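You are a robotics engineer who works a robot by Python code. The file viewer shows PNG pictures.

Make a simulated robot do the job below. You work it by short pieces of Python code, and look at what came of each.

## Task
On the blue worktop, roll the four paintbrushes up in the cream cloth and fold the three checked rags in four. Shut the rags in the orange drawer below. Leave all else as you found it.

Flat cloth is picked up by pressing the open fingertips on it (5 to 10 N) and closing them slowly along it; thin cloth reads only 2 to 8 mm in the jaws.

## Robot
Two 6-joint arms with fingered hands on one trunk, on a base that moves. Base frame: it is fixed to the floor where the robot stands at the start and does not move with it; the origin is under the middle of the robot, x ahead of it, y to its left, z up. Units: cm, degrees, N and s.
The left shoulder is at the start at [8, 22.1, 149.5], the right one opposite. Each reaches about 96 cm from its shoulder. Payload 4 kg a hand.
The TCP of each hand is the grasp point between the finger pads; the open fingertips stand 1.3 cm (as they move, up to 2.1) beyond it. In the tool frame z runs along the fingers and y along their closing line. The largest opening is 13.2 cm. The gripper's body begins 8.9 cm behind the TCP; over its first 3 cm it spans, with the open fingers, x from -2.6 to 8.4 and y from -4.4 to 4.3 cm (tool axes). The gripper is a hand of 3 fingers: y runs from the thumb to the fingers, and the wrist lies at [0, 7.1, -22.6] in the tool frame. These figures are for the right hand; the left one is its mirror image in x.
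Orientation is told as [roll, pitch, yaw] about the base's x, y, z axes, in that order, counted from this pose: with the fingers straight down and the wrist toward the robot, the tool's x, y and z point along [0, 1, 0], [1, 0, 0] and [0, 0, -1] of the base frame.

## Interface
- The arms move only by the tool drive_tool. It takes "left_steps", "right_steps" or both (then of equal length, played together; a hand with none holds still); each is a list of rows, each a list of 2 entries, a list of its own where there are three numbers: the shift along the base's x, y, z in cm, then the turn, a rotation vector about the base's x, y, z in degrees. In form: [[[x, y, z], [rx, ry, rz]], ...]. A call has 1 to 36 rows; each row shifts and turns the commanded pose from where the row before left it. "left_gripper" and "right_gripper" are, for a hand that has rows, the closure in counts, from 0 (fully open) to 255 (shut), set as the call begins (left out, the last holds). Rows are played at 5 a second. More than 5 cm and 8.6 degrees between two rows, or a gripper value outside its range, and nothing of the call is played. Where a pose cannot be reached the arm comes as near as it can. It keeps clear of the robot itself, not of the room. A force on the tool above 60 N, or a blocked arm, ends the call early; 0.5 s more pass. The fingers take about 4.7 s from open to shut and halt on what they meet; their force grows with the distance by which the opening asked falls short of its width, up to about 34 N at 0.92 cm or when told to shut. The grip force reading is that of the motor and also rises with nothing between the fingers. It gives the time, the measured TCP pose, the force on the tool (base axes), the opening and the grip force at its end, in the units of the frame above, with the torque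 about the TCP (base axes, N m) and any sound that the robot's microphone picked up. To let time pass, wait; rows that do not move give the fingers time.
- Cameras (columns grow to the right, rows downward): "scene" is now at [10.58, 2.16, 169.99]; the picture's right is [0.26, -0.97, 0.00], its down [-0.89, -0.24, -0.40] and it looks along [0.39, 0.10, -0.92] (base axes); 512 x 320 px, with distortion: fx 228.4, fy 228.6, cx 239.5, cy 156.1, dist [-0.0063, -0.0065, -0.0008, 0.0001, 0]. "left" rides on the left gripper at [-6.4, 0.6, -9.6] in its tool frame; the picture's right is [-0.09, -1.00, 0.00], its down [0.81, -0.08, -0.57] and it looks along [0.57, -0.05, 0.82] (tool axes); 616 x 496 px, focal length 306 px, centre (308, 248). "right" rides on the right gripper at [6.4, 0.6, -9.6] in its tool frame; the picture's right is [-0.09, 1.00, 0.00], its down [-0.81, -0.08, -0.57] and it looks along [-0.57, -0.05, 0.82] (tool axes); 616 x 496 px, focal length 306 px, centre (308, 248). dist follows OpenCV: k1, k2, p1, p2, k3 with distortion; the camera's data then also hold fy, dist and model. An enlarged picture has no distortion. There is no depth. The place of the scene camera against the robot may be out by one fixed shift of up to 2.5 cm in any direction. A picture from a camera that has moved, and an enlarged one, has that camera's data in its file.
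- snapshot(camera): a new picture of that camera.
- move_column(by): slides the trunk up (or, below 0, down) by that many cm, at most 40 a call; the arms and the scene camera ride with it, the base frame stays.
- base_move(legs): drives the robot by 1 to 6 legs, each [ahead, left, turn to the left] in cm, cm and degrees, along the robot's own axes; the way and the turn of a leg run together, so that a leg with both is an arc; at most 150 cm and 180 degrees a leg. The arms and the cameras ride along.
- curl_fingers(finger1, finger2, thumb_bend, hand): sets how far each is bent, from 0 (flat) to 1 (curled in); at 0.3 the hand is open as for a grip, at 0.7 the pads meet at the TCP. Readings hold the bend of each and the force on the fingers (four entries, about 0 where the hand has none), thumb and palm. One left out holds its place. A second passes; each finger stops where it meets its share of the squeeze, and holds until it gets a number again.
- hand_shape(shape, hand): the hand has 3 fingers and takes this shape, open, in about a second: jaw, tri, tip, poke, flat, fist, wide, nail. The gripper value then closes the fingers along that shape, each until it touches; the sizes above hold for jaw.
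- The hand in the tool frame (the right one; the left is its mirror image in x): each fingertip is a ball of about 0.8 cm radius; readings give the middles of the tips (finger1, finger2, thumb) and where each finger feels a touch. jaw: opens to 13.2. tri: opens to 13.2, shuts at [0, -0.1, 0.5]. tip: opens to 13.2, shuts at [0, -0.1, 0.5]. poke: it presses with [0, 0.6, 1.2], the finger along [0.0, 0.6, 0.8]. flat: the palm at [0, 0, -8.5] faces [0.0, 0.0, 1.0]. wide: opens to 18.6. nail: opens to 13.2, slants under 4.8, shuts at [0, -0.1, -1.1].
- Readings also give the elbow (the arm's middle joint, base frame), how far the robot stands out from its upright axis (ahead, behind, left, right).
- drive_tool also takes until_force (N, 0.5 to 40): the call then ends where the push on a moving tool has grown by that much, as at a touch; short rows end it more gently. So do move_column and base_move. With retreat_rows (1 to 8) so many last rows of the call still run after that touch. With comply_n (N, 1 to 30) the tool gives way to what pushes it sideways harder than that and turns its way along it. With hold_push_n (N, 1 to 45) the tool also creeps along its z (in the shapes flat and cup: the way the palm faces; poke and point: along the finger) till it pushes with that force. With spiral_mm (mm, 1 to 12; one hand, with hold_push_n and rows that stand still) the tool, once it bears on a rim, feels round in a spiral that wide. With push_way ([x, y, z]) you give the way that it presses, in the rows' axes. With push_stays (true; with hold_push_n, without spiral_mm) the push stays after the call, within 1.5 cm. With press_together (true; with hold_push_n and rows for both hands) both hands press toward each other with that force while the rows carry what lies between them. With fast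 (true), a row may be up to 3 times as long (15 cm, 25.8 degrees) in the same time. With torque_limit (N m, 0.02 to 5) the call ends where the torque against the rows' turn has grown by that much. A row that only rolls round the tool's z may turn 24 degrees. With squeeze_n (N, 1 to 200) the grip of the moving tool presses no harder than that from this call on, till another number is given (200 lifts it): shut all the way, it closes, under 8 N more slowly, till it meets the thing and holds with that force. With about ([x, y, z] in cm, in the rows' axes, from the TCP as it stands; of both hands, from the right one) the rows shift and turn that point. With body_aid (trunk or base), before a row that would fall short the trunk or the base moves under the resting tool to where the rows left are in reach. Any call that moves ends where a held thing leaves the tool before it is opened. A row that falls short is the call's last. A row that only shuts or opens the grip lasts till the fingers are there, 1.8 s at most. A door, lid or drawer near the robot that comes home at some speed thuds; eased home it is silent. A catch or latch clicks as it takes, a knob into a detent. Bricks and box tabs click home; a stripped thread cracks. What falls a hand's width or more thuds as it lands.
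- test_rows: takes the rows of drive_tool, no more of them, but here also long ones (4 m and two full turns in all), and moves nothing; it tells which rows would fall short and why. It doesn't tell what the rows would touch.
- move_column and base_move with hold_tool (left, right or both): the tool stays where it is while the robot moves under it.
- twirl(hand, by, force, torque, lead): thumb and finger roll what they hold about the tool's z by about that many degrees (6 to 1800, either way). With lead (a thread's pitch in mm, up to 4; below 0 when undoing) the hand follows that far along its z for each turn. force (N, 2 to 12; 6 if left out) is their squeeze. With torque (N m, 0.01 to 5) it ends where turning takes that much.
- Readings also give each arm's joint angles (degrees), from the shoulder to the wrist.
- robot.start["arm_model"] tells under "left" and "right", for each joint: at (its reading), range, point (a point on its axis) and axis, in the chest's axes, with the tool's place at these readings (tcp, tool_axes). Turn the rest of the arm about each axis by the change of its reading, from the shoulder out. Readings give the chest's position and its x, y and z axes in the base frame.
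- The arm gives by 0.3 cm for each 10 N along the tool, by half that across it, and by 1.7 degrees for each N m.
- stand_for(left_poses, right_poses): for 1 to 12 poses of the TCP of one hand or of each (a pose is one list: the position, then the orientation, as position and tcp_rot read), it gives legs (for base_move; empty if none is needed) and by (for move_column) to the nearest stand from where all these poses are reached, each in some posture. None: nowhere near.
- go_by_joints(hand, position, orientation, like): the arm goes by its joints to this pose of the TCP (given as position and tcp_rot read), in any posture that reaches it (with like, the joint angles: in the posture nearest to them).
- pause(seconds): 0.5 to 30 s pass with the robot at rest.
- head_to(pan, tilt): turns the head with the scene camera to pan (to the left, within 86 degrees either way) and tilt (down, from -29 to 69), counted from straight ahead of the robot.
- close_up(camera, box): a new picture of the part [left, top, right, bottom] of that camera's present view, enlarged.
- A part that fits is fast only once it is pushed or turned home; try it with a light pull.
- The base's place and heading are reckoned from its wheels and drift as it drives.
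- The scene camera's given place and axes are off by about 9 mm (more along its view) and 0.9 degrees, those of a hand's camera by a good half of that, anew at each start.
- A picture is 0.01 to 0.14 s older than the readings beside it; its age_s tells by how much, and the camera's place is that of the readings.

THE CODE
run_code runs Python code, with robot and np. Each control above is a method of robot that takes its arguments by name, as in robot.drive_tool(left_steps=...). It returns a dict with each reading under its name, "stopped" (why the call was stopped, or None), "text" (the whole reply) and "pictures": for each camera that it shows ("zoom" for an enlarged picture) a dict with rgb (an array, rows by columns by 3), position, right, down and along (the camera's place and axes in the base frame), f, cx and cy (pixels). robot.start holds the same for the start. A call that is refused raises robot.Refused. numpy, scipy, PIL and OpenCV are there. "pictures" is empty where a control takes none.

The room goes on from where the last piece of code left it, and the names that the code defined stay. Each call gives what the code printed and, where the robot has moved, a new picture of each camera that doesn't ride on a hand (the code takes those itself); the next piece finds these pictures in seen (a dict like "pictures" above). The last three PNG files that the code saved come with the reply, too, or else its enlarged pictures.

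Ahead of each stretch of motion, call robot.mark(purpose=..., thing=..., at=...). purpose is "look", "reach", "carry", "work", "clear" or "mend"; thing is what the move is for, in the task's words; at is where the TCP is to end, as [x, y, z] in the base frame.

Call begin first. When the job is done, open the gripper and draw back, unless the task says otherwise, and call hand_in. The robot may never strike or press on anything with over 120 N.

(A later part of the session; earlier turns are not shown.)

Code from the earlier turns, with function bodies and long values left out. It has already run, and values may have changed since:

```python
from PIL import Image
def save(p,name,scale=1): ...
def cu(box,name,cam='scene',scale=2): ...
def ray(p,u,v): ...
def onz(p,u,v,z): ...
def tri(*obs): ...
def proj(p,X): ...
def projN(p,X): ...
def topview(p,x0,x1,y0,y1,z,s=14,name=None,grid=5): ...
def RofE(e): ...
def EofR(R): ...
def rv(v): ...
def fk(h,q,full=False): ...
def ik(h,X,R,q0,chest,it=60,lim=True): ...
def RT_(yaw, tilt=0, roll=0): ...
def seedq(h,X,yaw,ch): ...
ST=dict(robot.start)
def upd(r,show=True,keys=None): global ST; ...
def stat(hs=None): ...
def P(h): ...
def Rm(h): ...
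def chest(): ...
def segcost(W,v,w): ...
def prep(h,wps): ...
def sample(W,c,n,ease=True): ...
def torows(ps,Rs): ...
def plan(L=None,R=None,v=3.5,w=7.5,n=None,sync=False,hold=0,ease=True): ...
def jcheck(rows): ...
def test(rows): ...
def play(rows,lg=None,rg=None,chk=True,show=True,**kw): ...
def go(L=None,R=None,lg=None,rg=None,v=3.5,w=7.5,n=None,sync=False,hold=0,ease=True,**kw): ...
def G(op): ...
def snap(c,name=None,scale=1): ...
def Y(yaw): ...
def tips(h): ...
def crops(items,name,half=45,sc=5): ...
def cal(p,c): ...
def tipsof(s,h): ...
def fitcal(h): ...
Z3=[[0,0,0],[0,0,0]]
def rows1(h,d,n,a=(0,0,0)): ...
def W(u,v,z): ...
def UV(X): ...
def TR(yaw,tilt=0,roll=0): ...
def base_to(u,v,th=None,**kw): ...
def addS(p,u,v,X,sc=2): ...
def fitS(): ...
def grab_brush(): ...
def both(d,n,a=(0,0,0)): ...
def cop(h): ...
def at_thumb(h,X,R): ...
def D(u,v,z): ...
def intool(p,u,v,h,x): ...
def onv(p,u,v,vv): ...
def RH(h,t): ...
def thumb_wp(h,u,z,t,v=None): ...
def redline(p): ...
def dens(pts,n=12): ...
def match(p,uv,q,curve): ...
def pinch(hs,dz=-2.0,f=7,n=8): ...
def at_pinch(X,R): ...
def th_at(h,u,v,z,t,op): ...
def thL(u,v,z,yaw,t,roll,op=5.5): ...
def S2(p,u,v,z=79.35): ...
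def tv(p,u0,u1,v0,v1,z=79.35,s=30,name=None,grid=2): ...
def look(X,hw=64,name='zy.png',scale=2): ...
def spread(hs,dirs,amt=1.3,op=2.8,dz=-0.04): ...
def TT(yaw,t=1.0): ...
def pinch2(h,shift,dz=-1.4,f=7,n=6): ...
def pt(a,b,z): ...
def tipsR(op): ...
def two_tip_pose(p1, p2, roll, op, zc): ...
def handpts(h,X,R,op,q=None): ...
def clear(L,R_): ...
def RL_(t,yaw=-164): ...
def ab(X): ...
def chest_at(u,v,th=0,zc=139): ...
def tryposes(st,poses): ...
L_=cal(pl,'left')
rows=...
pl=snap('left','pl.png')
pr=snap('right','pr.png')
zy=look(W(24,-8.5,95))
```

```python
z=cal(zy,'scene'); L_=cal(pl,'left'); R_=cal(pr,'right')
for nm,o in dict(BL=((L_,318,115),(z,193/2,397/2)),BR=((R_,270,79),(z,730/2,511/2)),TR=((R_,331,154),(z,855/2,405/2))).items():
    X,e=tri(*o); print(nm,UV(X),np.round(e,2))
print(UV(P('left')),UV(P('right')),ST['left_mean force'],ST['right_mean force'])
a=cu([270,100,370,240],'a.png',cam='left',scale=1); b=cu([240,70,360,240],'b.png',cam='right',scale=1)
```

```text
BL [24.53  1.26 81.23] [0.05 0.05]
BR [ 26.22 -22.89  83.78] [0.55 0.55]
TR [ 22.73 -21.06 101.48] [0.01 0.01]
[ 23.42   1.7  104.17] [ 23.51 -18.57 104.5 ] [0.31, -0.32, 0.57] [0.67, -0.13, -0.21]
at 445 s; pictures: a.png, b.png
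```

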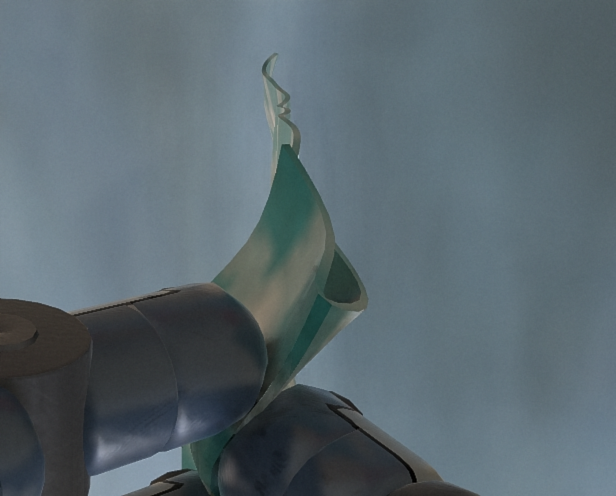

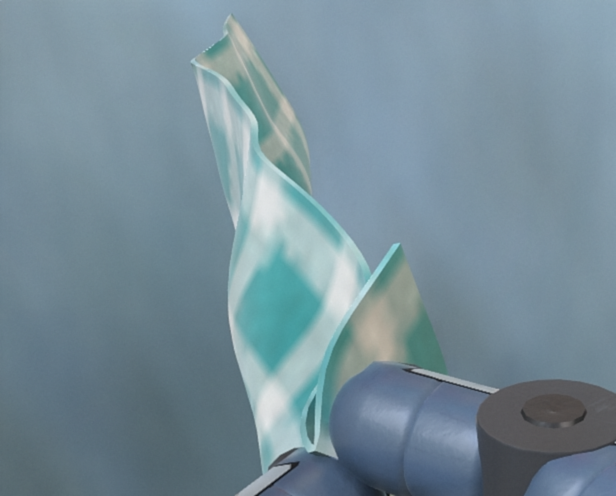

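```python
robot.mark(purpose='work',thing='green checked rag',at=W(40.5,2,90).tolist())
path=[(23.0,103.8),(24.3,101.2),(27.5,99.4),(31.5,96.8),(40.7,88.8)]
rows=plan(L=[(W(u,2.0,z+.8),TR(-183)) for u,z in path],R=[(W(u,-18.9,z-.8),TR(174)) for u,z in path],v=1.6,sync=True,hold=1)
jcheck(rows); play(rows)
pl=snap('left','pl.png'); pr=snap('right','pr.png')
zy=look(W(33,-9,81)); z=cal(zy,'scene')
tv(z,20,46,-26,8,s=30,name='t.png');
```

```text
jc left 19 min [ -35.   11.    0.   82.  -18. -103. -162.] max [ -24.   24.    0.  128.  -13.  -68. -161.] minabsJ6 68.0 err 0.0
  jc right 19 min [  -6.   -0.    0.   93.  -10. -103. -171.] max [  -2.   15.    0.  139.   -8.  -69. -168.] minabsJ6 69.0 err 0.0
t448.9 L p[82.99, 22.56, 89.6] r[0.2, 0.0, 171.6] F[0.1, 0.0, 0.5] op0.0 gf15.0 ff[0.0, 0.0, 0.1, 0.0, 0.1, 0.1] q[-25, 24, 0, 83, -13, -68, -160]
t448.9 R p[81.01, 1.79, 87.96] r[0.1, 0.0, 168.3] F[0.3, 0.5, 0.3] op0.0 gf14.6 ff[0.1, 0.1, 0.0, 0.0, 0.0, 0.1] q[-2, 14, 0, 94, -8, -69, -168]
  > left joints allow a turn about the tool's z of: [10.0, -100.0]
  > right joints allow a turn about the tool's z of: [100.0, 0.0]
at 450 s; pictures: scene, pr.png, zy.png, t.png
```

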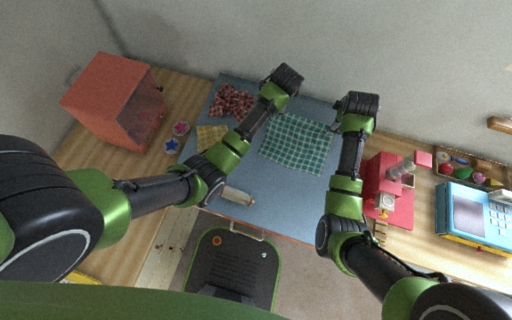

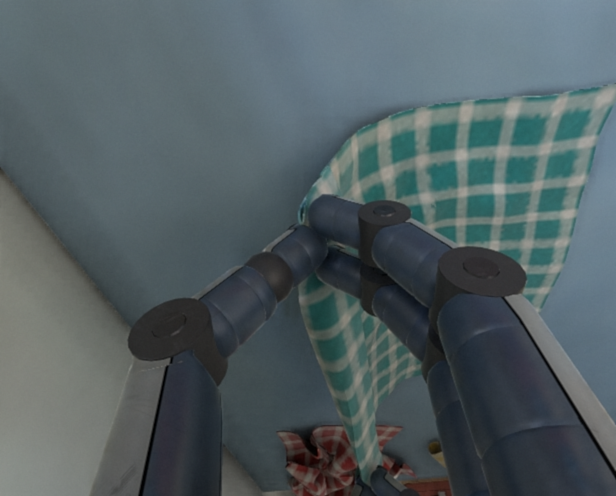

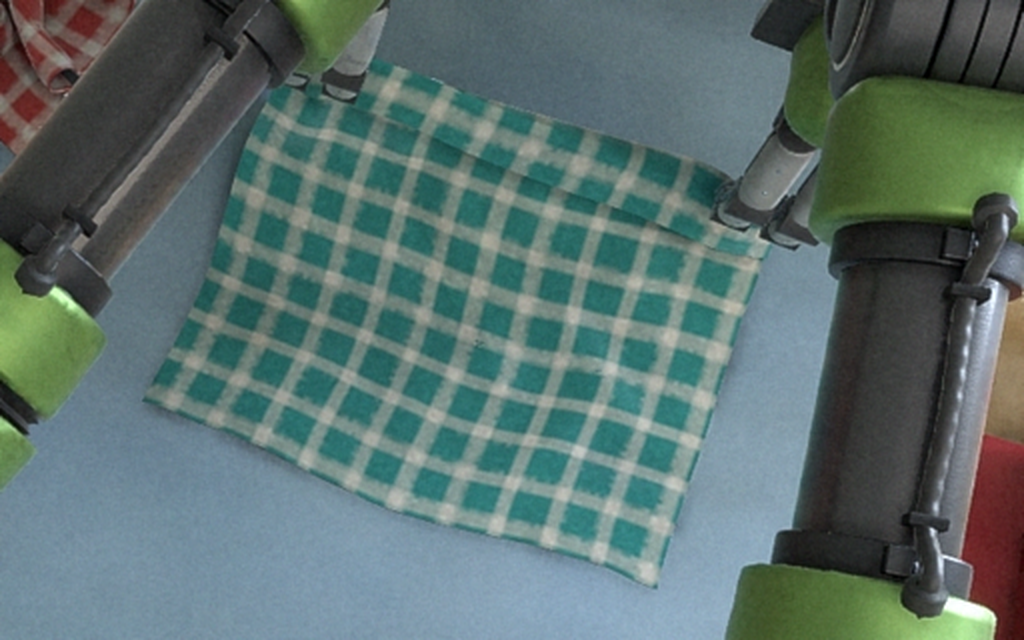

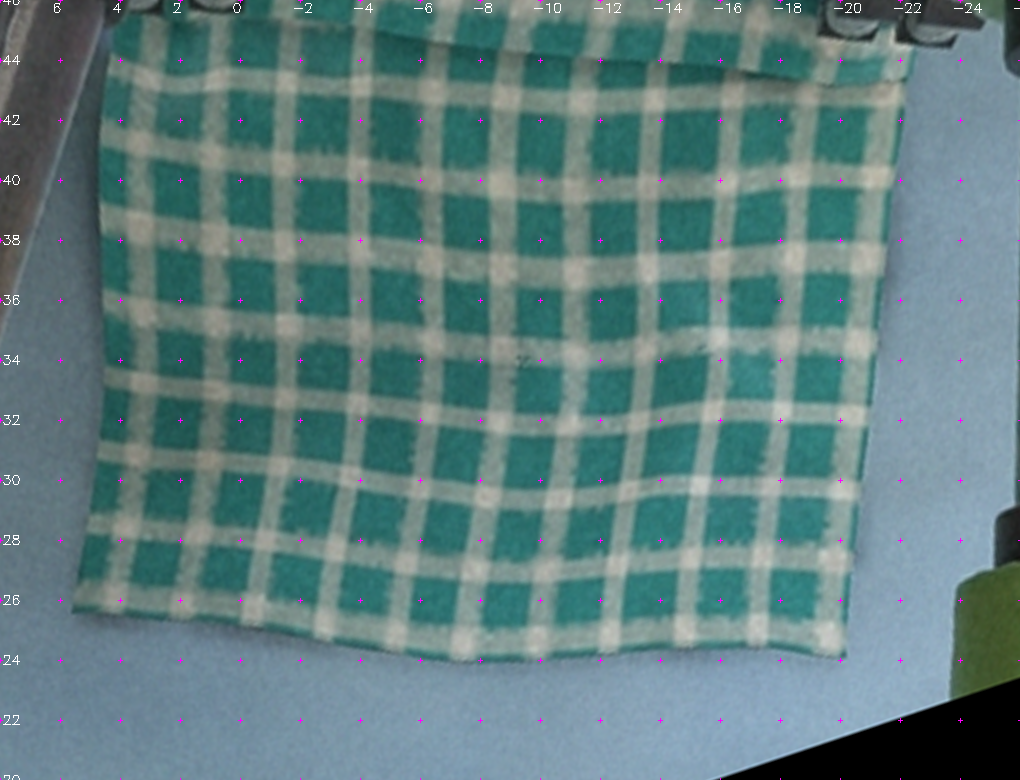

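```python
robot.mark(purpose='work',thing='green checked rag',at=W(30,1.2,80.8).tolist())
path=[(11.5,87.8),(7.6,86.2),(5.0,84.2),(4.0,83.0)]
rows=plan(L=[(W(25.5+a,v,z+dz),TT(-184,.8)) for (a,z),v,dz in zip(path,[2,1.7,1.4,1.2],[.5,.3,.1,0])],R=[(W(24.2+a,v,z),TT(174,.8)) for (a,z),v in zip(path,[-19,-18.9,-18.7,-18.6])],v=1.6,sync=True,hold=1)
jcheck(rows); play(rows)
pl=snap('left','pl.png'); pr=snap('right','pr.png')
zy=look(W(31,-8,81),hw=48); z=cal(zy,'scene')
L_=cal(pl,'left'); R_=cal(pr,'right')
```

```text
jc left 12 min [ -31.    7.    0.   83.  -16.  -70. -161.] max [ -25.   23.    0.   95.  -12.  -66. -154.] minabsJ6 66.0 err 0.0
  jc right 12 min [  -5.   -5.    0.   95.  -10.  -72. -168.] max [  -2.   14.    0.  109.   -8.  -66. -165.] minabsJ6 66.0 err 0.0
t452.5 L p[71.81, 22.94, 83.01] r[-0.1, -0.8, 170.4] F[0.6, 0.0, 1.1] op0.0 gf15.5 ff[0.1, 0.0, 0.0, 0.1, 0.1, 0.0] q[-31, 7, 0, 95, -16, -66, -154]
t452.5 R p[68.62, 3.31, 83.03] r[-0.1, -0.7, 168.7] F[1.1, 0.0, 0.4] op0.0 gf14.3 ff[0.1, 0.1, 0.0, 0.1, 0.0, 0.0] q[-4, -5, 0, 109, -9, -65, -166]
  > left joints allow a turn about the tool's z of: [10.0, -90.0]
  > right joints allow a turn about the tool's z of: [90.0, 0.0]
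at 453 s; pictures: scene, pl.png, pr.png, zy.png
```

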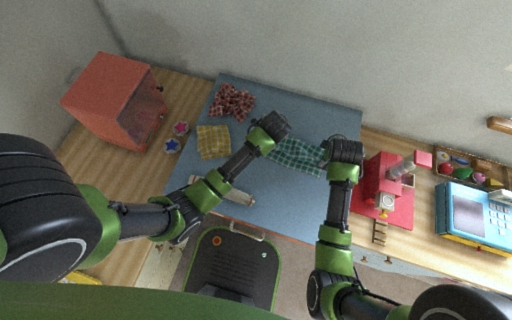

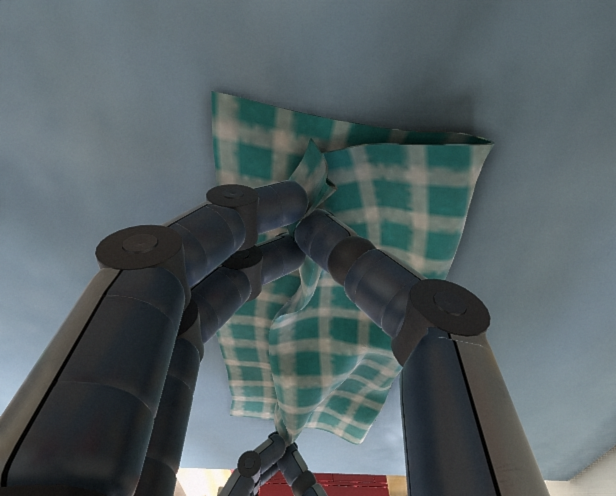

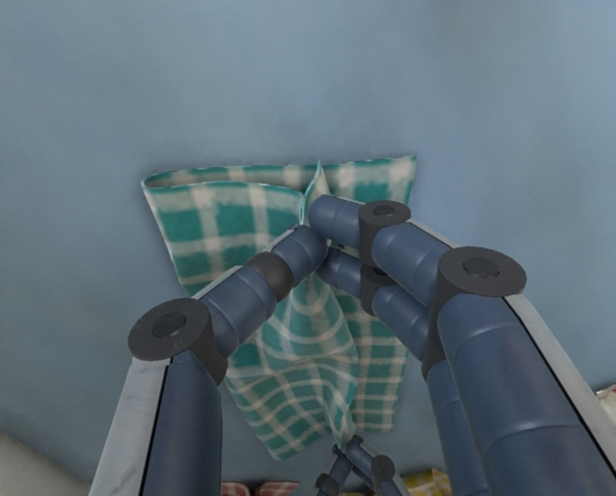

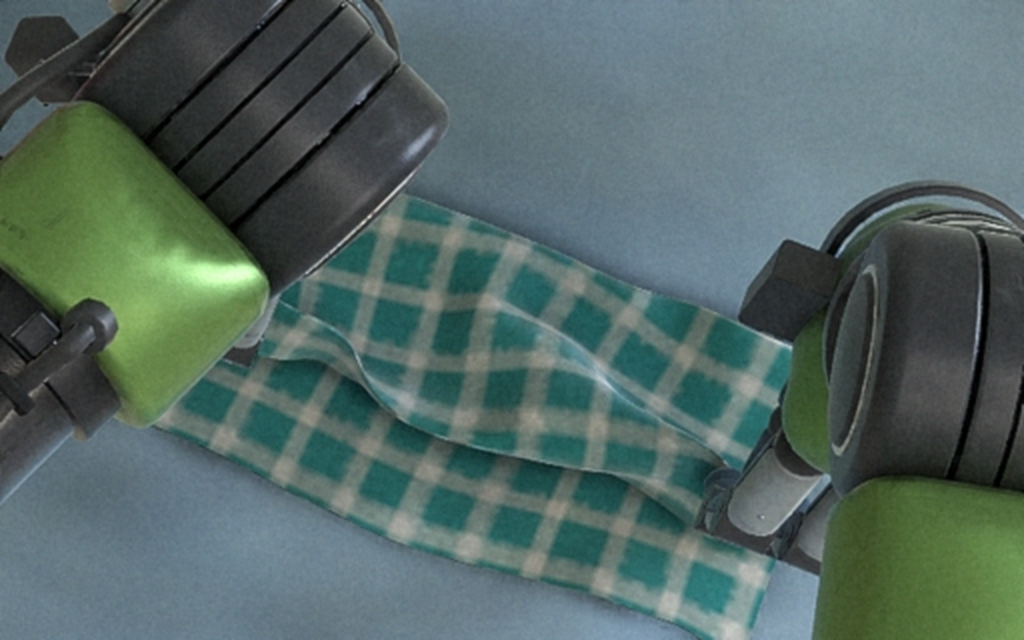

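```python
print(UV(tri((L_,494,143),(R_,274,459))[0]),UV(tri((R_,142,182),(L_,362,444))[0]),UV(onz(L_,213,91,79.35)),UV(onz(R_,416,156,79.35)))
path=[(3.9,82.5),(5.0,81.35)]
rows=plan(L=[(W(25.5+a,1.35,z),TT(-184,.8)) for a,z in path],R=[(W(24.2+a,-18.7,z),TT(174,.8)) for a,z in path],v=.7,sync=True,ease=False)
play(rows,show=False)
play(both(D(.2,0,-1.1),4),until_force=3,chk=False)
print(UV(P('left')),UV(P('right')))
pl=snap('left','pl.png'); pr=snap('right','pr.png')
```

```text
[36.5   4.39 81.09] [ 35.11 -21.66  80.56] [25.88  5.52 79.35] [ 23.83 -20.02  79.35]
  > left joints allow a turn about the tool's z of: [10.0, -100.0]
  > right joints allow a turn about the tool's z of: [100.0, 0.0]
t459.8 L p[72.98, 22.79, 80.82] r[-0.1, -0.8, 170.4] F[0.6, 0.7, 2.0] op0.0 gf15.1 ff[0.0, 0.0, 0.0, 0.0, 0.0, 0.1] q[-30, 9, 0, 89, -16, -62, -154]
t459.8 R p[69.63, 3.07, 80.77] r[-0.1, -0.8, 168.7] F[-0.1, 0.3, 1.7] op0.0 gf15.6 ff[0.1, 0.0, 0.0, 0.0, 0.0, 0.0] q[-4, -4, 0, 104, -9, -62, -166]
STOPPED: stopped in row 4 (right hand): the force on the tool changed by as much as was asked; the commanded pose now lies on the row's line, as far along as the tool got
  > left joints allow a turn about the tool's z of: [10.0, -100.0]
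  > right joints allow a turn about the tool's z of: [100.0, 0.0]
  > stopped in row 4 (right hand): the force on the tool changed by as much as was asked; the commanded pose now lies on the row's line, as far along as the tool got
[30.68  1.23 80.82] [ 29.25 -18.72  80.77]
at 460 s; pictures: scene, pl.png, pr.png
```

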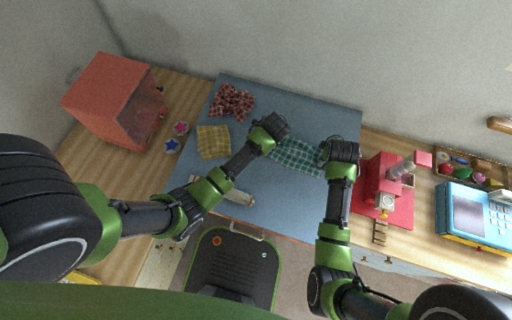

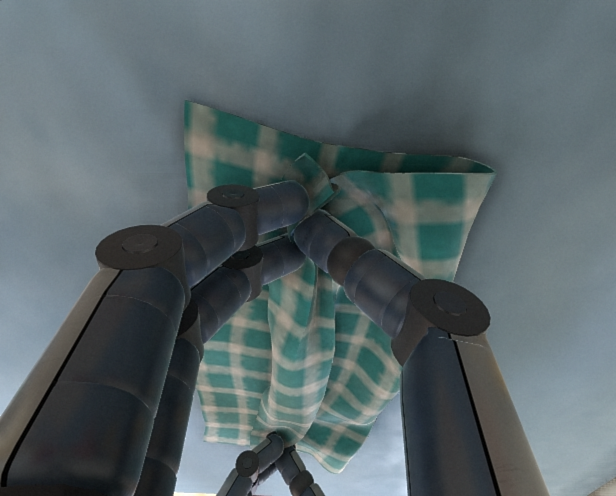

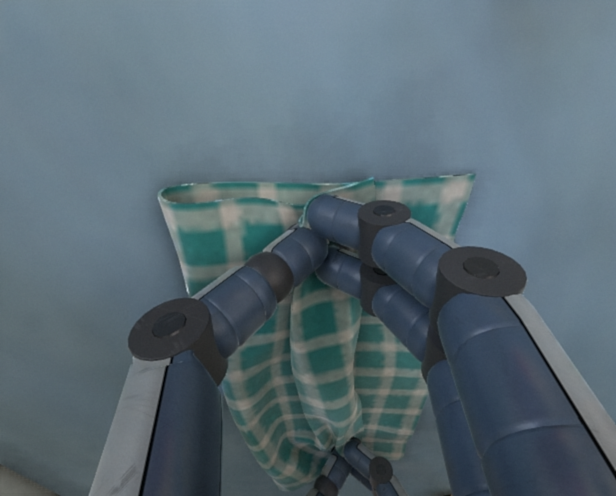

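```python
def spread2(spec,op=2.8,n=6):
    rows={}
    for h,(dv,dz) in spec.items():
        rr=[[[0,0,dz*.4],[0,0,0]]]+rows1(h,dv,n)[h]+[Z3]
        rr[1][0][2]+=dz*.4; rr[2][0][2]+=dz*.2; rows[h]=rr
    return play(rows,**{h[0]+'g':G(op) for h in spec},chk=False)
spread2({'left':(D(-2.3,.15,0),-.16),'right':(D(-1.9,.1,0),-.15)})
pl=snap('left','pl.png'); pr=snap('right','pr.png')
zy=look(W(31,-8,81),hw=48); z=cal(zy,'scene')
```

```text
t462.7 L p[70.66, 23.17, 80.66] r[-0.1, -0.8, 170.4] F[0.9, 0.1, 1.1] op2.79 gf0.1 ff[0.0, 0.1, 0.0, 0.0, 0.0, 0.1] q[-32, 6, 0, 93, -17, -63, -153]
t462.7 R p[67.78, 3.35, 80.59] r[-0.2, -0.8, 168.7] F[1.6, 0.1, 0.5] op1.97 gf2.8 ff[0.0, 0.1, 0.1, 0.0, 0.0, 0.1] q[-4, -7, 0, 106, -9, -61, -165]
  > left joints allow a turn about the tool's z of: [10.0, -100.0]
  > right joints allow a turn about the tool's z of: [100.0, 0.0]
at 463 s; pictures: scene, pl.png, pr.png, zy.png
```

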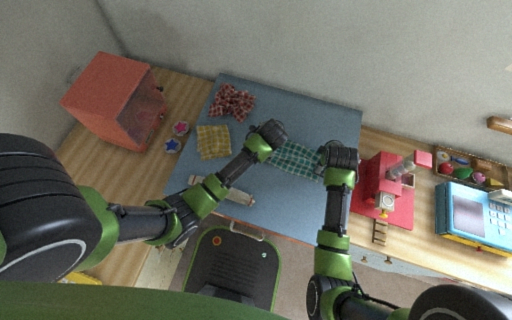

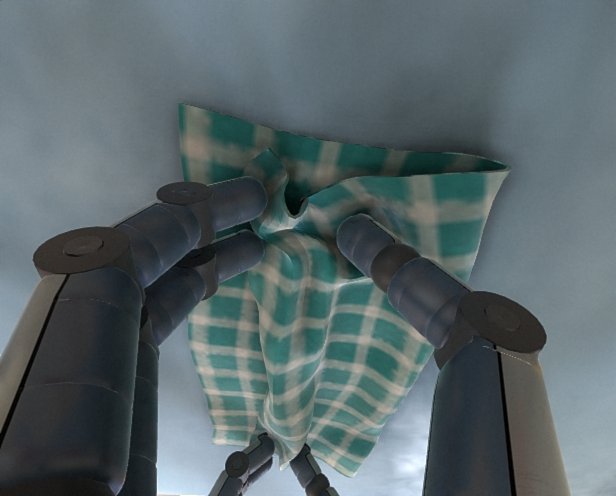

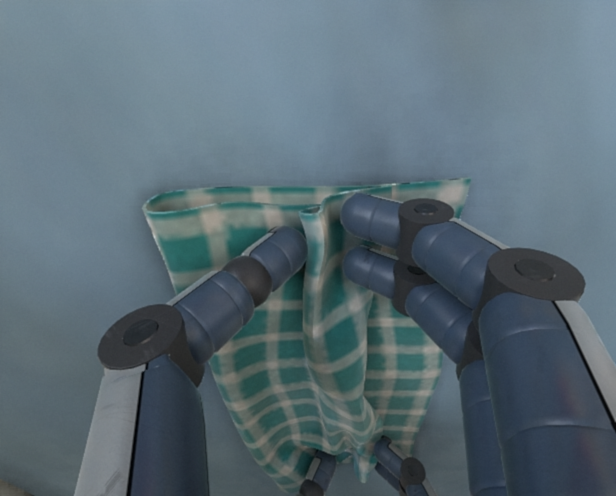

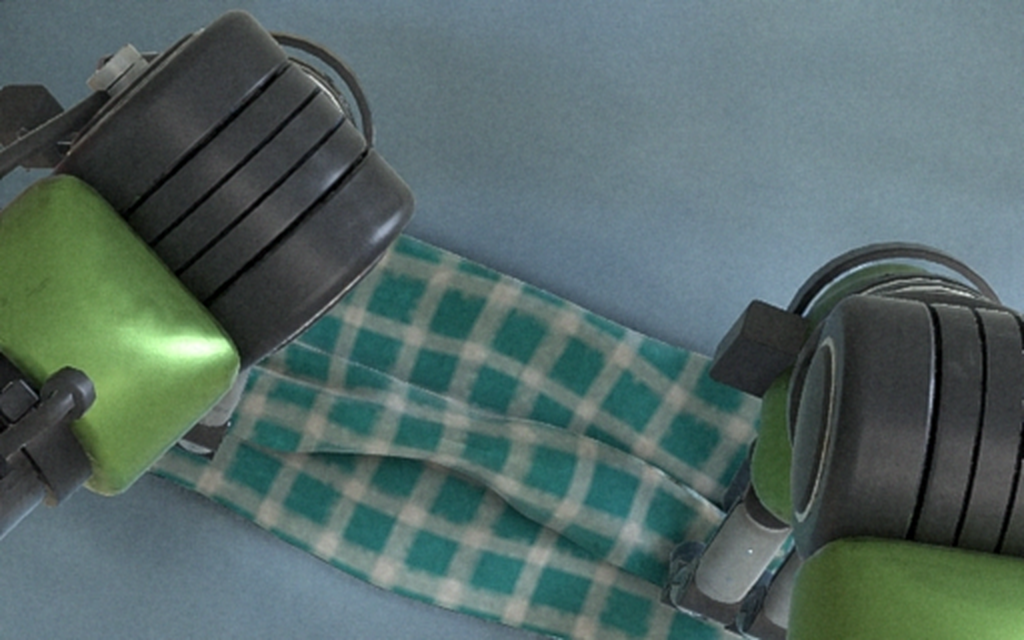

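```python
robot.mark(purpose='clear',thing='green checked rag',at=W(28.4,1.4,84).tolist())
rows=both([0,0,3.2],4); 
for h in rows: rows[h]+=[Z3]*4
play(rows,rg=G(2.9),chk=False)
pl=snap('left','pl.png'); pr=snap('right','pr.png')
zy=look(W(30,-8,81),hw=56); z=cal(zy,'scene')
L_=cal(pl,'left'); R_=cal(pr,'right')
a=tv(L_,20,38,-8,8,z=79.6,s=36); b=tv(R_,20,38,-24,-8,z=79.6,s=36)
Image.fromarray(np.hstack([a,b])).save('t.png')
```

```text
t464.8 L p[70.64, 23.14, 83.84] r[-0.1, -0.8, 170.4] F[-0.1, -0.1, 0.5] op2.84 gf0.0 ff[0.0, 0.1, 0.1, 0.2, 0.0, 0.0] q[-32, 6, 0, 98, -17, -68, -154]
t464.8 R p[67.72, 3.36, 83.76] r[-0.2, -0.8, 168.7] F[0.9, -0.1, -0.3] op2.93 gf0.1 ff[0.1, 0.1, 0.0, 0.0, 0.0, 0.1] q[-4, -6, 0, 111, -9, -67, -166]
  > left joints allow a turn about the tool's z of: [10.0, -90.0]
  > right joints allow a turn about the tool's z of: [90.0, 0.0]
at 465 s; pictures: scene, pr.png, zy.png, t.png
```

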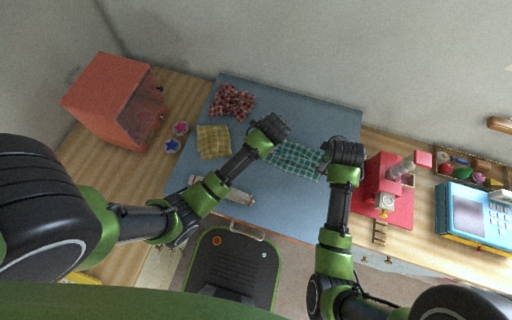

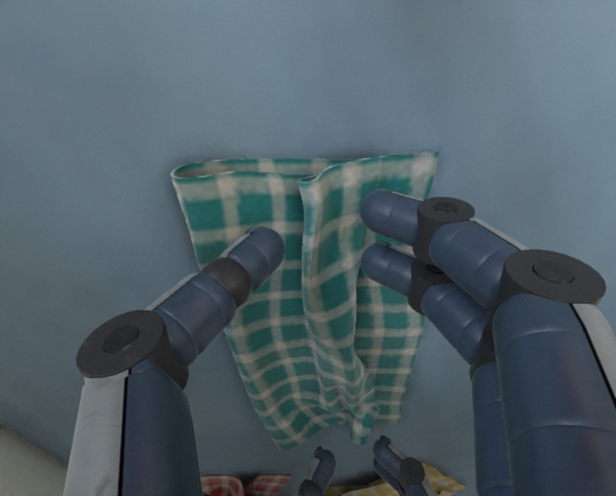

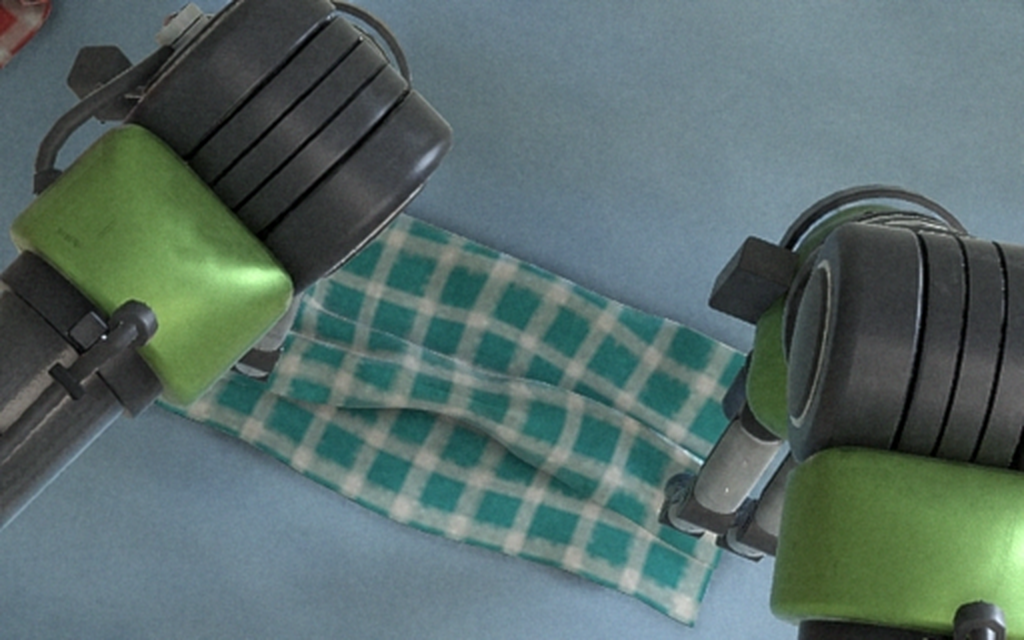

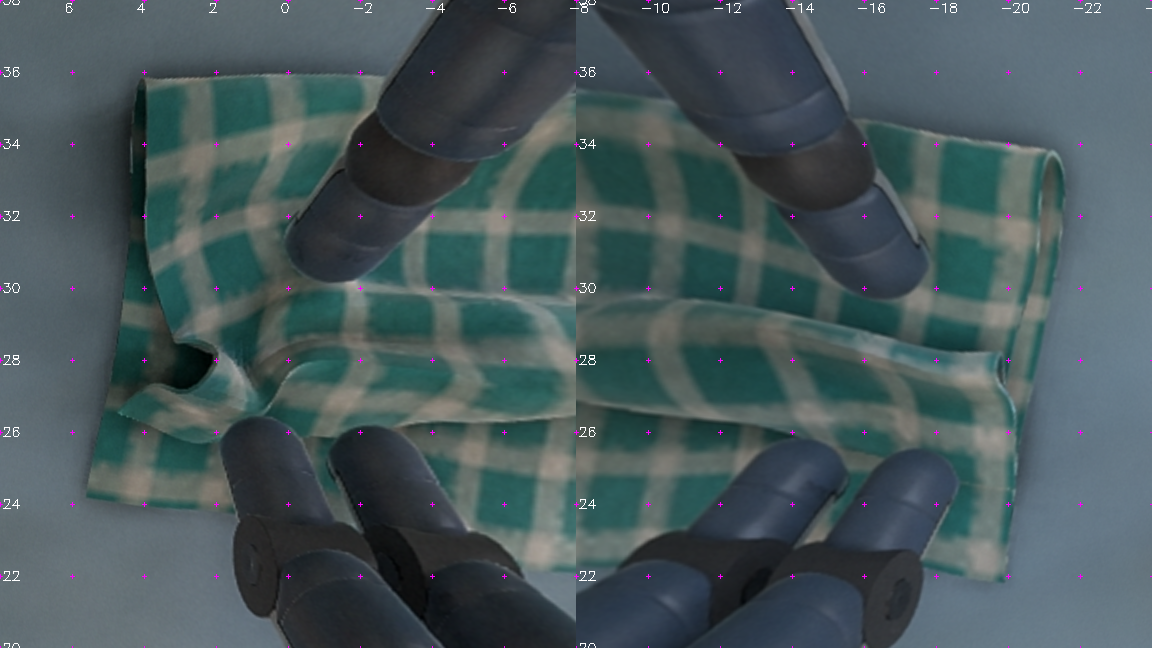

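```python
robot.mark(purpose='mend',thing='green checked rag',at=W(29.1,-2,80.6).tolist())
RL=rv(D(1,0,0)*-3)@TT(-186,1.2); RR=rv(D(1,0,0)*3)@TT(176,1.2)
rows=plan(L=[(W(29.1,-1.8,82.6),RL)],R=[(W(29.0,-14.4,82.6),RR)],hold=1)
play(rows)
play(both([0,0,-2.3],6),until_force=3,chk=False,show=False)
play(both([0,0,0],4),hold_push_n=4.5,chk=False)
print([UV(t) for t in tips('left')],[UV(t) for t in tips('right')])
pl=snap('left','pl.png'); pr=snap('right','pr.png')
```

```text
t466.0 L p[71.13, 19.96, 82.58] r[3.1, -1.0, 168.8] F[0.0, 0.3, 1.3] op2.84 gf0.1 ff[0.0, 0.0, 0.0, 0.1, 0.1, 0.0] q[-33, 8, 0, 93, -14, -64, -153]
t466.0 R p[69.9, 7.4, 82.58] r[-2.8, -1.5, 170.4] F[0.3, -0.6, -0.1] op2.93 gf0.1 ff[0.0, 0.0, 0.1, 0.0, 0.0, 0.0] q[-9, -3, 0, 106, -8, -65, -162]
  > left joints allow a turn about the tool's z of: [10.0, -90.0]
  > right joints allow a turn about the tool's z of: [90.0, 0.0]
STOPPED: stopped in row 6 (left hand): the force on the tool changed by as much as was asked; the commanded pose now lies on the row's line, as far along as the tool got
  > left joints allow a turn about the tool's z of: [10.0, -100.0]
  > right joints allow a turn about the tool's z of: [100.0, 0.0]
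  > stopped in row 6 (left hand): the force on the tool changed by as much as was asked; the commanded pose now lies on the row's line, as far along as the tool got
t469.1 L p[71.18, 19.93, 80.67] r[3.1, -0.9, 168.8] F[0.6, 0.6, 4.2] op2.63 gf0.1 ff[0.0, 0.0, 0.0, 0.0, 0.0, 0.1] q[-33, 8, 0, 90, -15, -61, -152]
t469.1 R p[69.86, 7.39, 80.59] r[-2.8, -1.3, 170.4] F[0.2, -0.1, 4.7] op2.86 gf0.0 ff[0.1, 0.0, 0.1, 0.1, 0.1, 0.1] q[-9, -3, 0, 103, -9, -62, -162]
  > left joints allow a turn about the tool's z of: [10.0, -100.0]
  > right joints allow a turn about the tool's z of: [100.0, 0.0]
[array([27.14, -0.39, 80.2 ]), array([26.81, -2.79, 80.19]), array([31.46, -2.05, 80.13])] [array([ 26.79, -15.48,  80.14]), array([ 26.98, -12.98,  80.16]), array([ 31.33, -14.55,  80.11])]
at 469 s; pictures: scene, pl.png, pr.png
```

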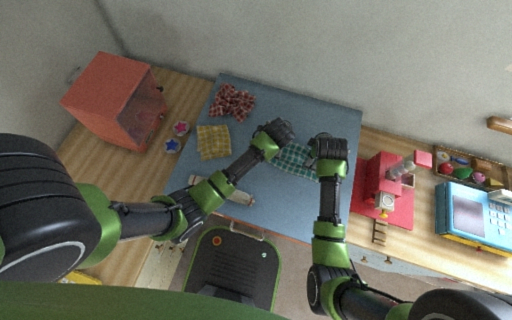

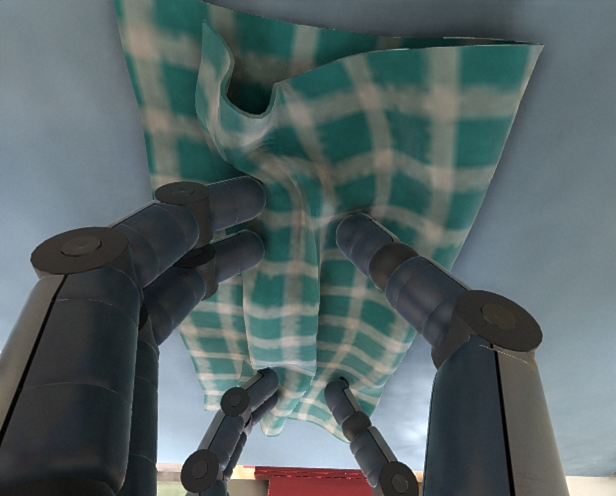

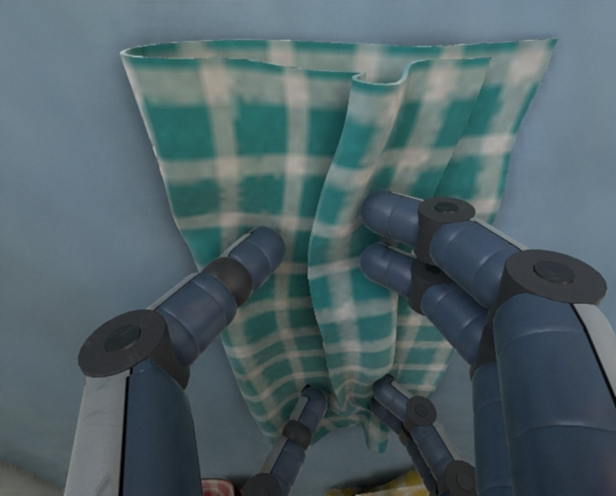

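```python
rows={h:rows1(h,D(-1.5,0,0),7)[h]+[Z3]*2 for h in ('left','right')}
play(rows,lg=G(5.8),rg=G(6.6),hold_push_n=4,chk=False)
print([UV(t) for t in tips('left')],[UV(t) for t in tips('right')])
pl=snap('left','pl.png'); pr=snap('right','pr.png')
```

```text
t471.5 L p[69.67, 20.07, 80.51] r[3.1, -0.9, 168.8] F[0.8, 0.8, 6.3] op3.23 gf0.2 ff[0.0, 0.1, 0.1, 0.0, 0.0, 0.1] q[-34, 6, 0, 92, -15, -62, -151]
t471.5 R p[68.48, 7.54, 80.51] r[-2.8, -1.1, 170.4] F[2.0, -0.8, 5.2] op3.63 gf1.1 ff[0.1, 0.1, 0.1, 0.1, 0.0, 0.0] q[-9, -5, 0, 105, -9, -61, -161]
  > left joints allow a turn about the tool's z of: [10.0, -100.0]
  > right joints allow a turn about the tool's z of: [90.0, 0.0]
[array([25.35, -0.4 , 79.94]), array([25.6 , -2.86, 80.18]), array([30.15, -2.08, 80.03])] [array([ 25.05, -15.33,  79.98]), array([ 25.59, -12.96,  80.07]), array([ 30.32, -14.58,  80.18])]
at 472 s; pictures: scene, pl.png, pr.png
```

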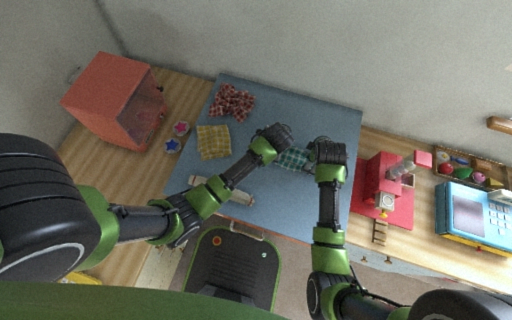

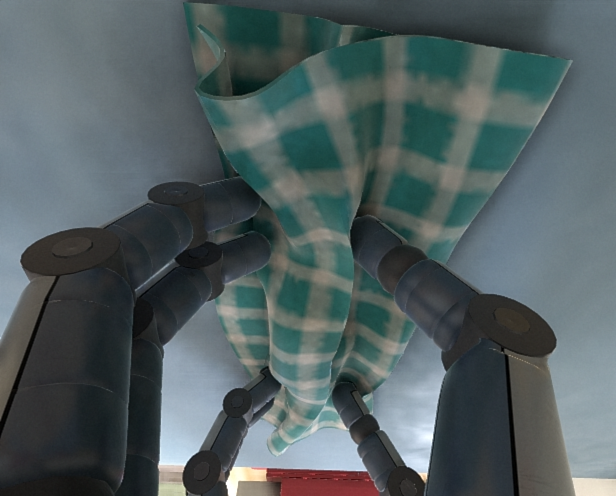

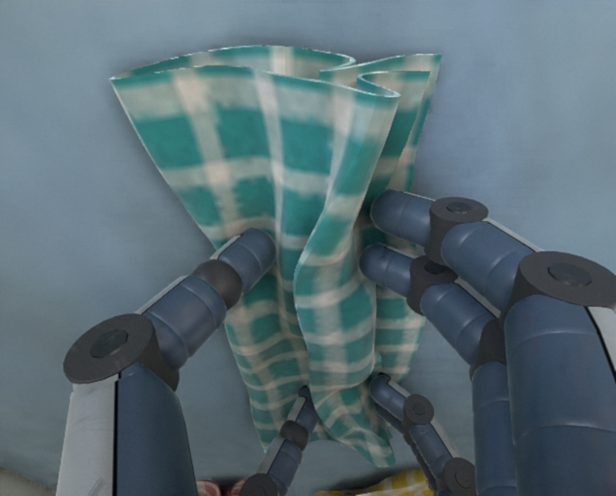

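```python
robot.mark(purpose='mend',thing='green checked rag',at=W(33.5,2,81).tolist())
pL=UV(P('left')); pR=UV(P('right'))
rows=plan(L=[(W(pL[0],pL[1],84.6),RL),(W(33,2,85.2),TT(-183,1))],R=[(W(pR[0],pR[1],84.6),RR),(W(31.5,-19,85.2),TT(174,1))],v=2.2,sync=True,hold=1)
play(rows,lg=G(3.4),rg=G(3.6))
pl=snap('left','pl.png'); pr=snap('right','pr.png')
zy=look(W(30,-8,81),hw=56); z=cal(zy,'scene')
L_=cal(pl,'left'); R_=cal(pr,'right')
a=tv(L_,20,38,-8,8,z=79.8,s=36); b=tv(R_,20,38,-24,-8,z=79.8,s=36)
Image.fromarray(np.hstack([a,b])).save('t.png')
```

```text
t473.6 L p[75.33, 23.36, 84.98] r[0.1, -1.0, 171.2] F[-0.1, -0.5, 0.7] op3.4 gf0.0 ff[0.1, 0.0, 0.1, 0.0, 0.1, 0.0] q[-28, 12, 0, 92, -15, -68, -157]
t473.6 R p[71.73, 2.55, 84.97] r[-0.2, -1.4, 168.4] F[0.8, 0.8, -0.1] op3.77 gf0.1 ff[0.0, 0.0, 0.0, 0.0, 0.0, 0.1] q[-3, 0, 0, 106, -8, -69, -168]
  > left joints allow a turn about the tool's z of: [10.0, -90.0]
  > right joints allow a turn about the tool's z of: [90.0, 0.0]
at 474 s; pictures: scene, pr.png, zy.png, t.png
```

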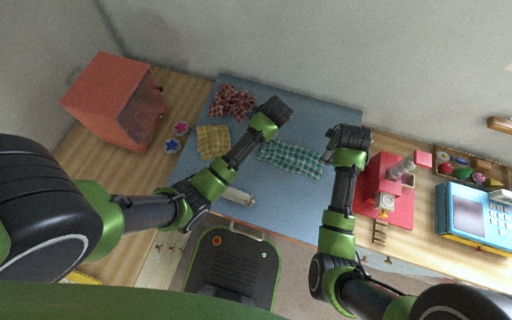

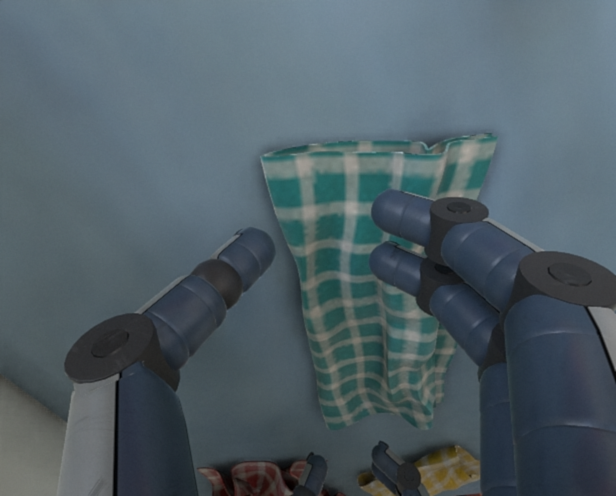

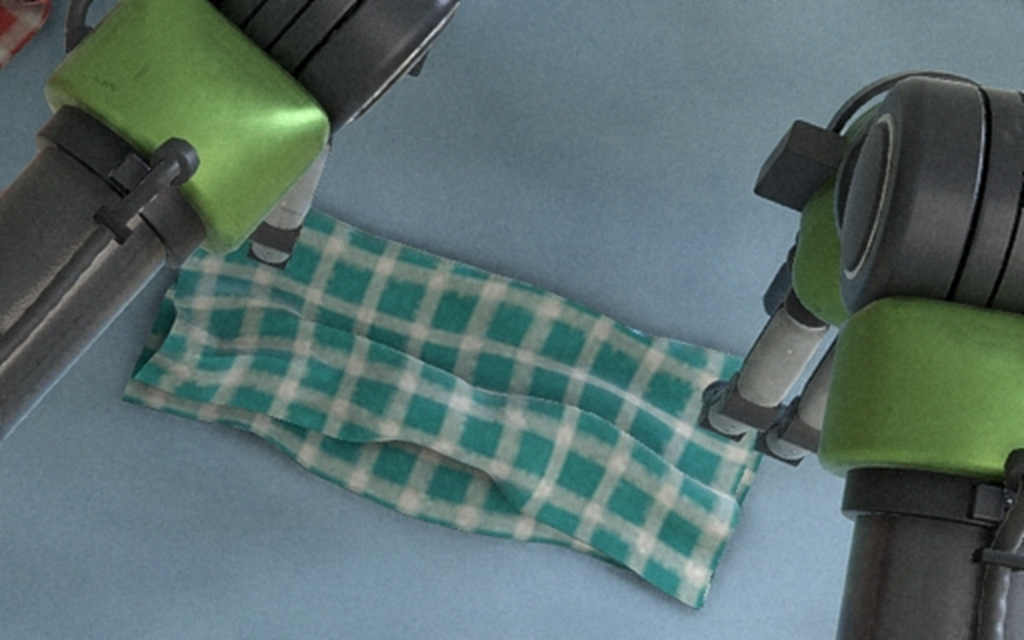

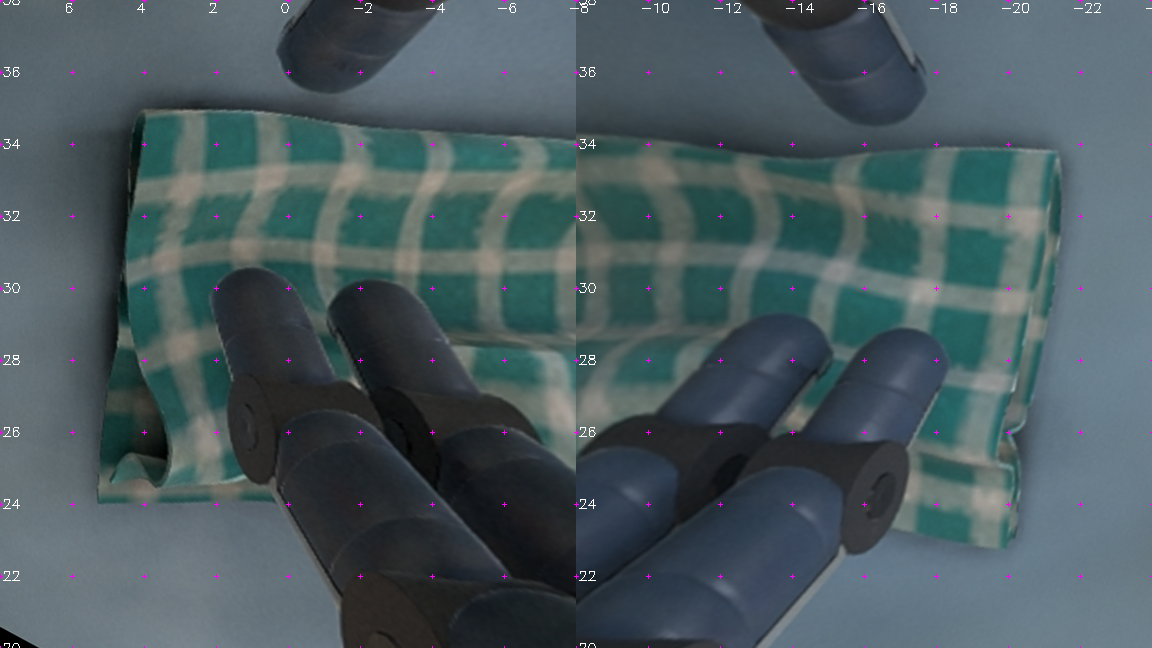

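```python
go(L=[(W(33.8,2.3,81.9),TT(-182,3.5))],R=[(W(32.75,-19.5,81.85),TT(175,3.5))],lg=G(2.8),rg=G(2.8),hold=1)
def pinchN(spec,dz=-1.9,f=7,n=6):
    hs=list(spec)
    play({h:rows1(h,[0,0,dz],max(2,int(abs(dz)/.35)))[h] for h in hs},until_force=4,show=False)
    play({h:[Z3]*4 for h in hs},hold_push_n=f,chk=False,show=False)
    print('cop',[cop(h) for h in hs])
    return play({h:rows1(h,spec[h],n)[h]+[Z3]*3 for h in hs},**{h[0]+'g':255 for h in hs},hold_push_n=f,squeeze_n=7,chk=False)
pinchN({'left':D(-.6,0,0),'right':D(-.6,0,0)})
pl=snap('left','pl.png'); pr=snap('right','pr.png')
```

```text
t474.6 L p[76.16, 23.56, 81.92] r[-0.2, -3.5, 172.3] F[0.1, 0.5, 0.7] op2.86 gf0.1 ff[0.0, 0.1, 0.0, 0.0, 0.0, 0.0] q[-27, 14, 0, 84, -14, -65, -156]
t474.6 R p[72.97, 1.99, 81.83] r[0.1, -3.5, 169.4] F[0.5, 0.0, 0.3] op2.73 gf0.0 ff[0.0, 0.0, 0.1, 0.0, 0.0, 0.1] q[-2, 3, 0, 99, -7, -66, -169]
  > left joints allow a turn about the tool's z of: [10.0, -100.0]
  > right joints allow a turn about the tool's z of: [100.0, 0.0]
STOPPED: stopped in row 5 (right hand): the force on the tool changed by as much as was asked; the commanded pose now lies on the row's line, as far along as the tool got
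  > left joints allow a turn about the tool's z of: [10.0, -110.0]
  > right joints allow a turn about the tool's z of: [100.0, 0.0]
  > stopped in row 5 (right hand): the force on the tool changed by as much as was asked; the commanded pose now lies on the row's line, as far along as the tool got
  > left joints allow a turn about the tool's z of: [10.0, -120.0]
  > right joints allow a turn about the tool's z of: [100.0, 0.0]
cop [(array([ 0.54, -0.35,  8.8 ]), array([ 1.58, -0.59])), (array([0.64, 0.66, 7.1 ]), array([-1.29,  0.33]))]
t479.7 L p[75.66, 23.54, 80.64] r[-0.2, -3.4, 172.3] F[0.5, -0.6, 6.3] op0.0 gf7.0 ff[0.0, 0.0, 0.0, 0.0, 1.0, 0.1] q[-27, 14, 0, 83, -15, -63, -155]
t479.7 R p[72.5, 2.08, 80.6] r[0.1, -3.4, 169.4] F[1.1, 1.2, 5.9] op0.0 gf6.9 ff[0.0, 0.1, 0.1, 0.1, 0.3, 0.0] q[-2, 2, 0, 98, -7, -64, -169]
  > left joints allow a turn about the tool's z of: [10.0, -110.0]
  > right joints allow a turn about the tool's z of: [100.0, 0.0]
at 480 s; pictures: scene, pl.png, pr.png
```

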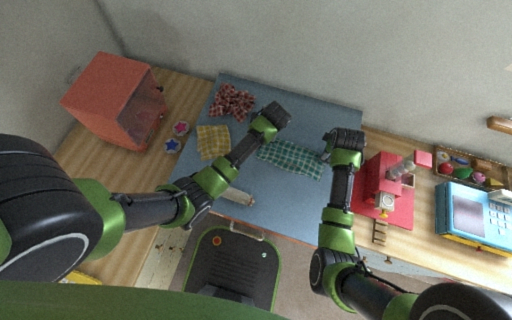

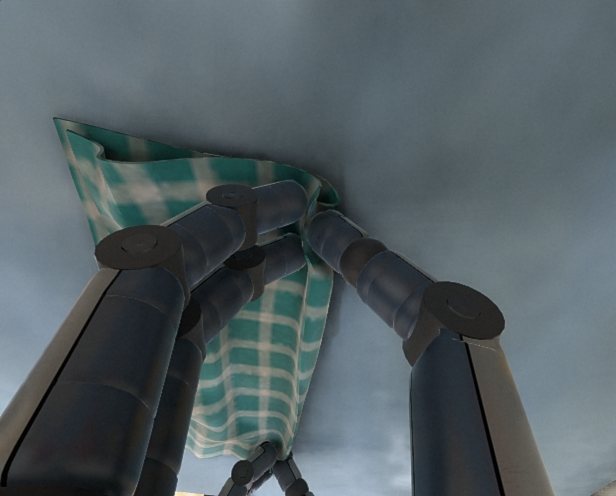

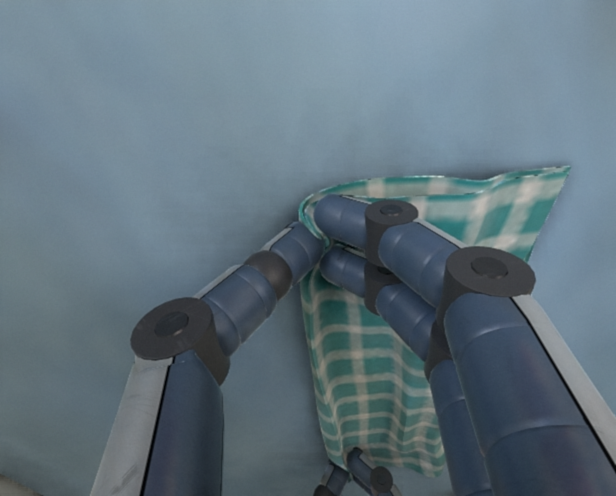

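```python
robot.mark(purpose='work',thing='green checked rag',at=W(23.5,2.3,94).tolist())
rows=plan(L=[(W(32.5,2.3,83.5),TT(-182,2)),(W(28,2.4,90),TT(-182,0)),(W(24,2.4,94),TT(-182,0))],R=[(W(31.6,-19.5,83.5),TT(175,2)),(W(27.6,-19.6,90),TT(175,0)),(W(24,-19.6,94),TT(175,0))],v=2,sync=True,hold=3)
jcheck(rows); play(rows,lg=255,rg=255,squeeze_n=15)
pl=snap('left','pl.png'); pr=snap('right','pr.png')
zy=look(W(24,-8.5,87),hw=56)
```

```text
jc left 14 min [ -33.    4.    0.   84.  -18.  -85. -156.] max [ -27.   13.    0.  118.  -15.  -64. -155.] minabsJ6 64.0 err 0.0
  jc right 14 min [  -4.   -7.    0.   98.   -8.  -83. -170.] max [  -2.    2.    0.  129.   -7.  -64. -169.] minabsJ6 64.0 err 0.0
t482.7 L p[66.38, 24.66, 93.8] r[0.4, -0.4, 172.7] F[0.1, -2.9, 0.3] op0.0 gf15.2 ff[0.1, 0.0, 0.0, 0.1, 0.0, 0.0] q[-34, 4, 0, 118, -18, -86, -155]
t482.7 R p[64.25, 2.74, 93.77] r[0.0, -0.3, 169.6] F[1.3, 2.4, 0.2] op0.0 gf15.2 ff[0.1, 0.1, 0.0, 0.1, 0.0, 0.1] q[-3, -7, 0, 130, -7, -83, -170]
  > left joints allow a turn about the tool's z of: [10.0, -60.0]
  > right joints allow a turn about the tool's z of: [70.0, 0.0]
at 483 s; pictures: scene, pl.png, pr.png, zy.png
```

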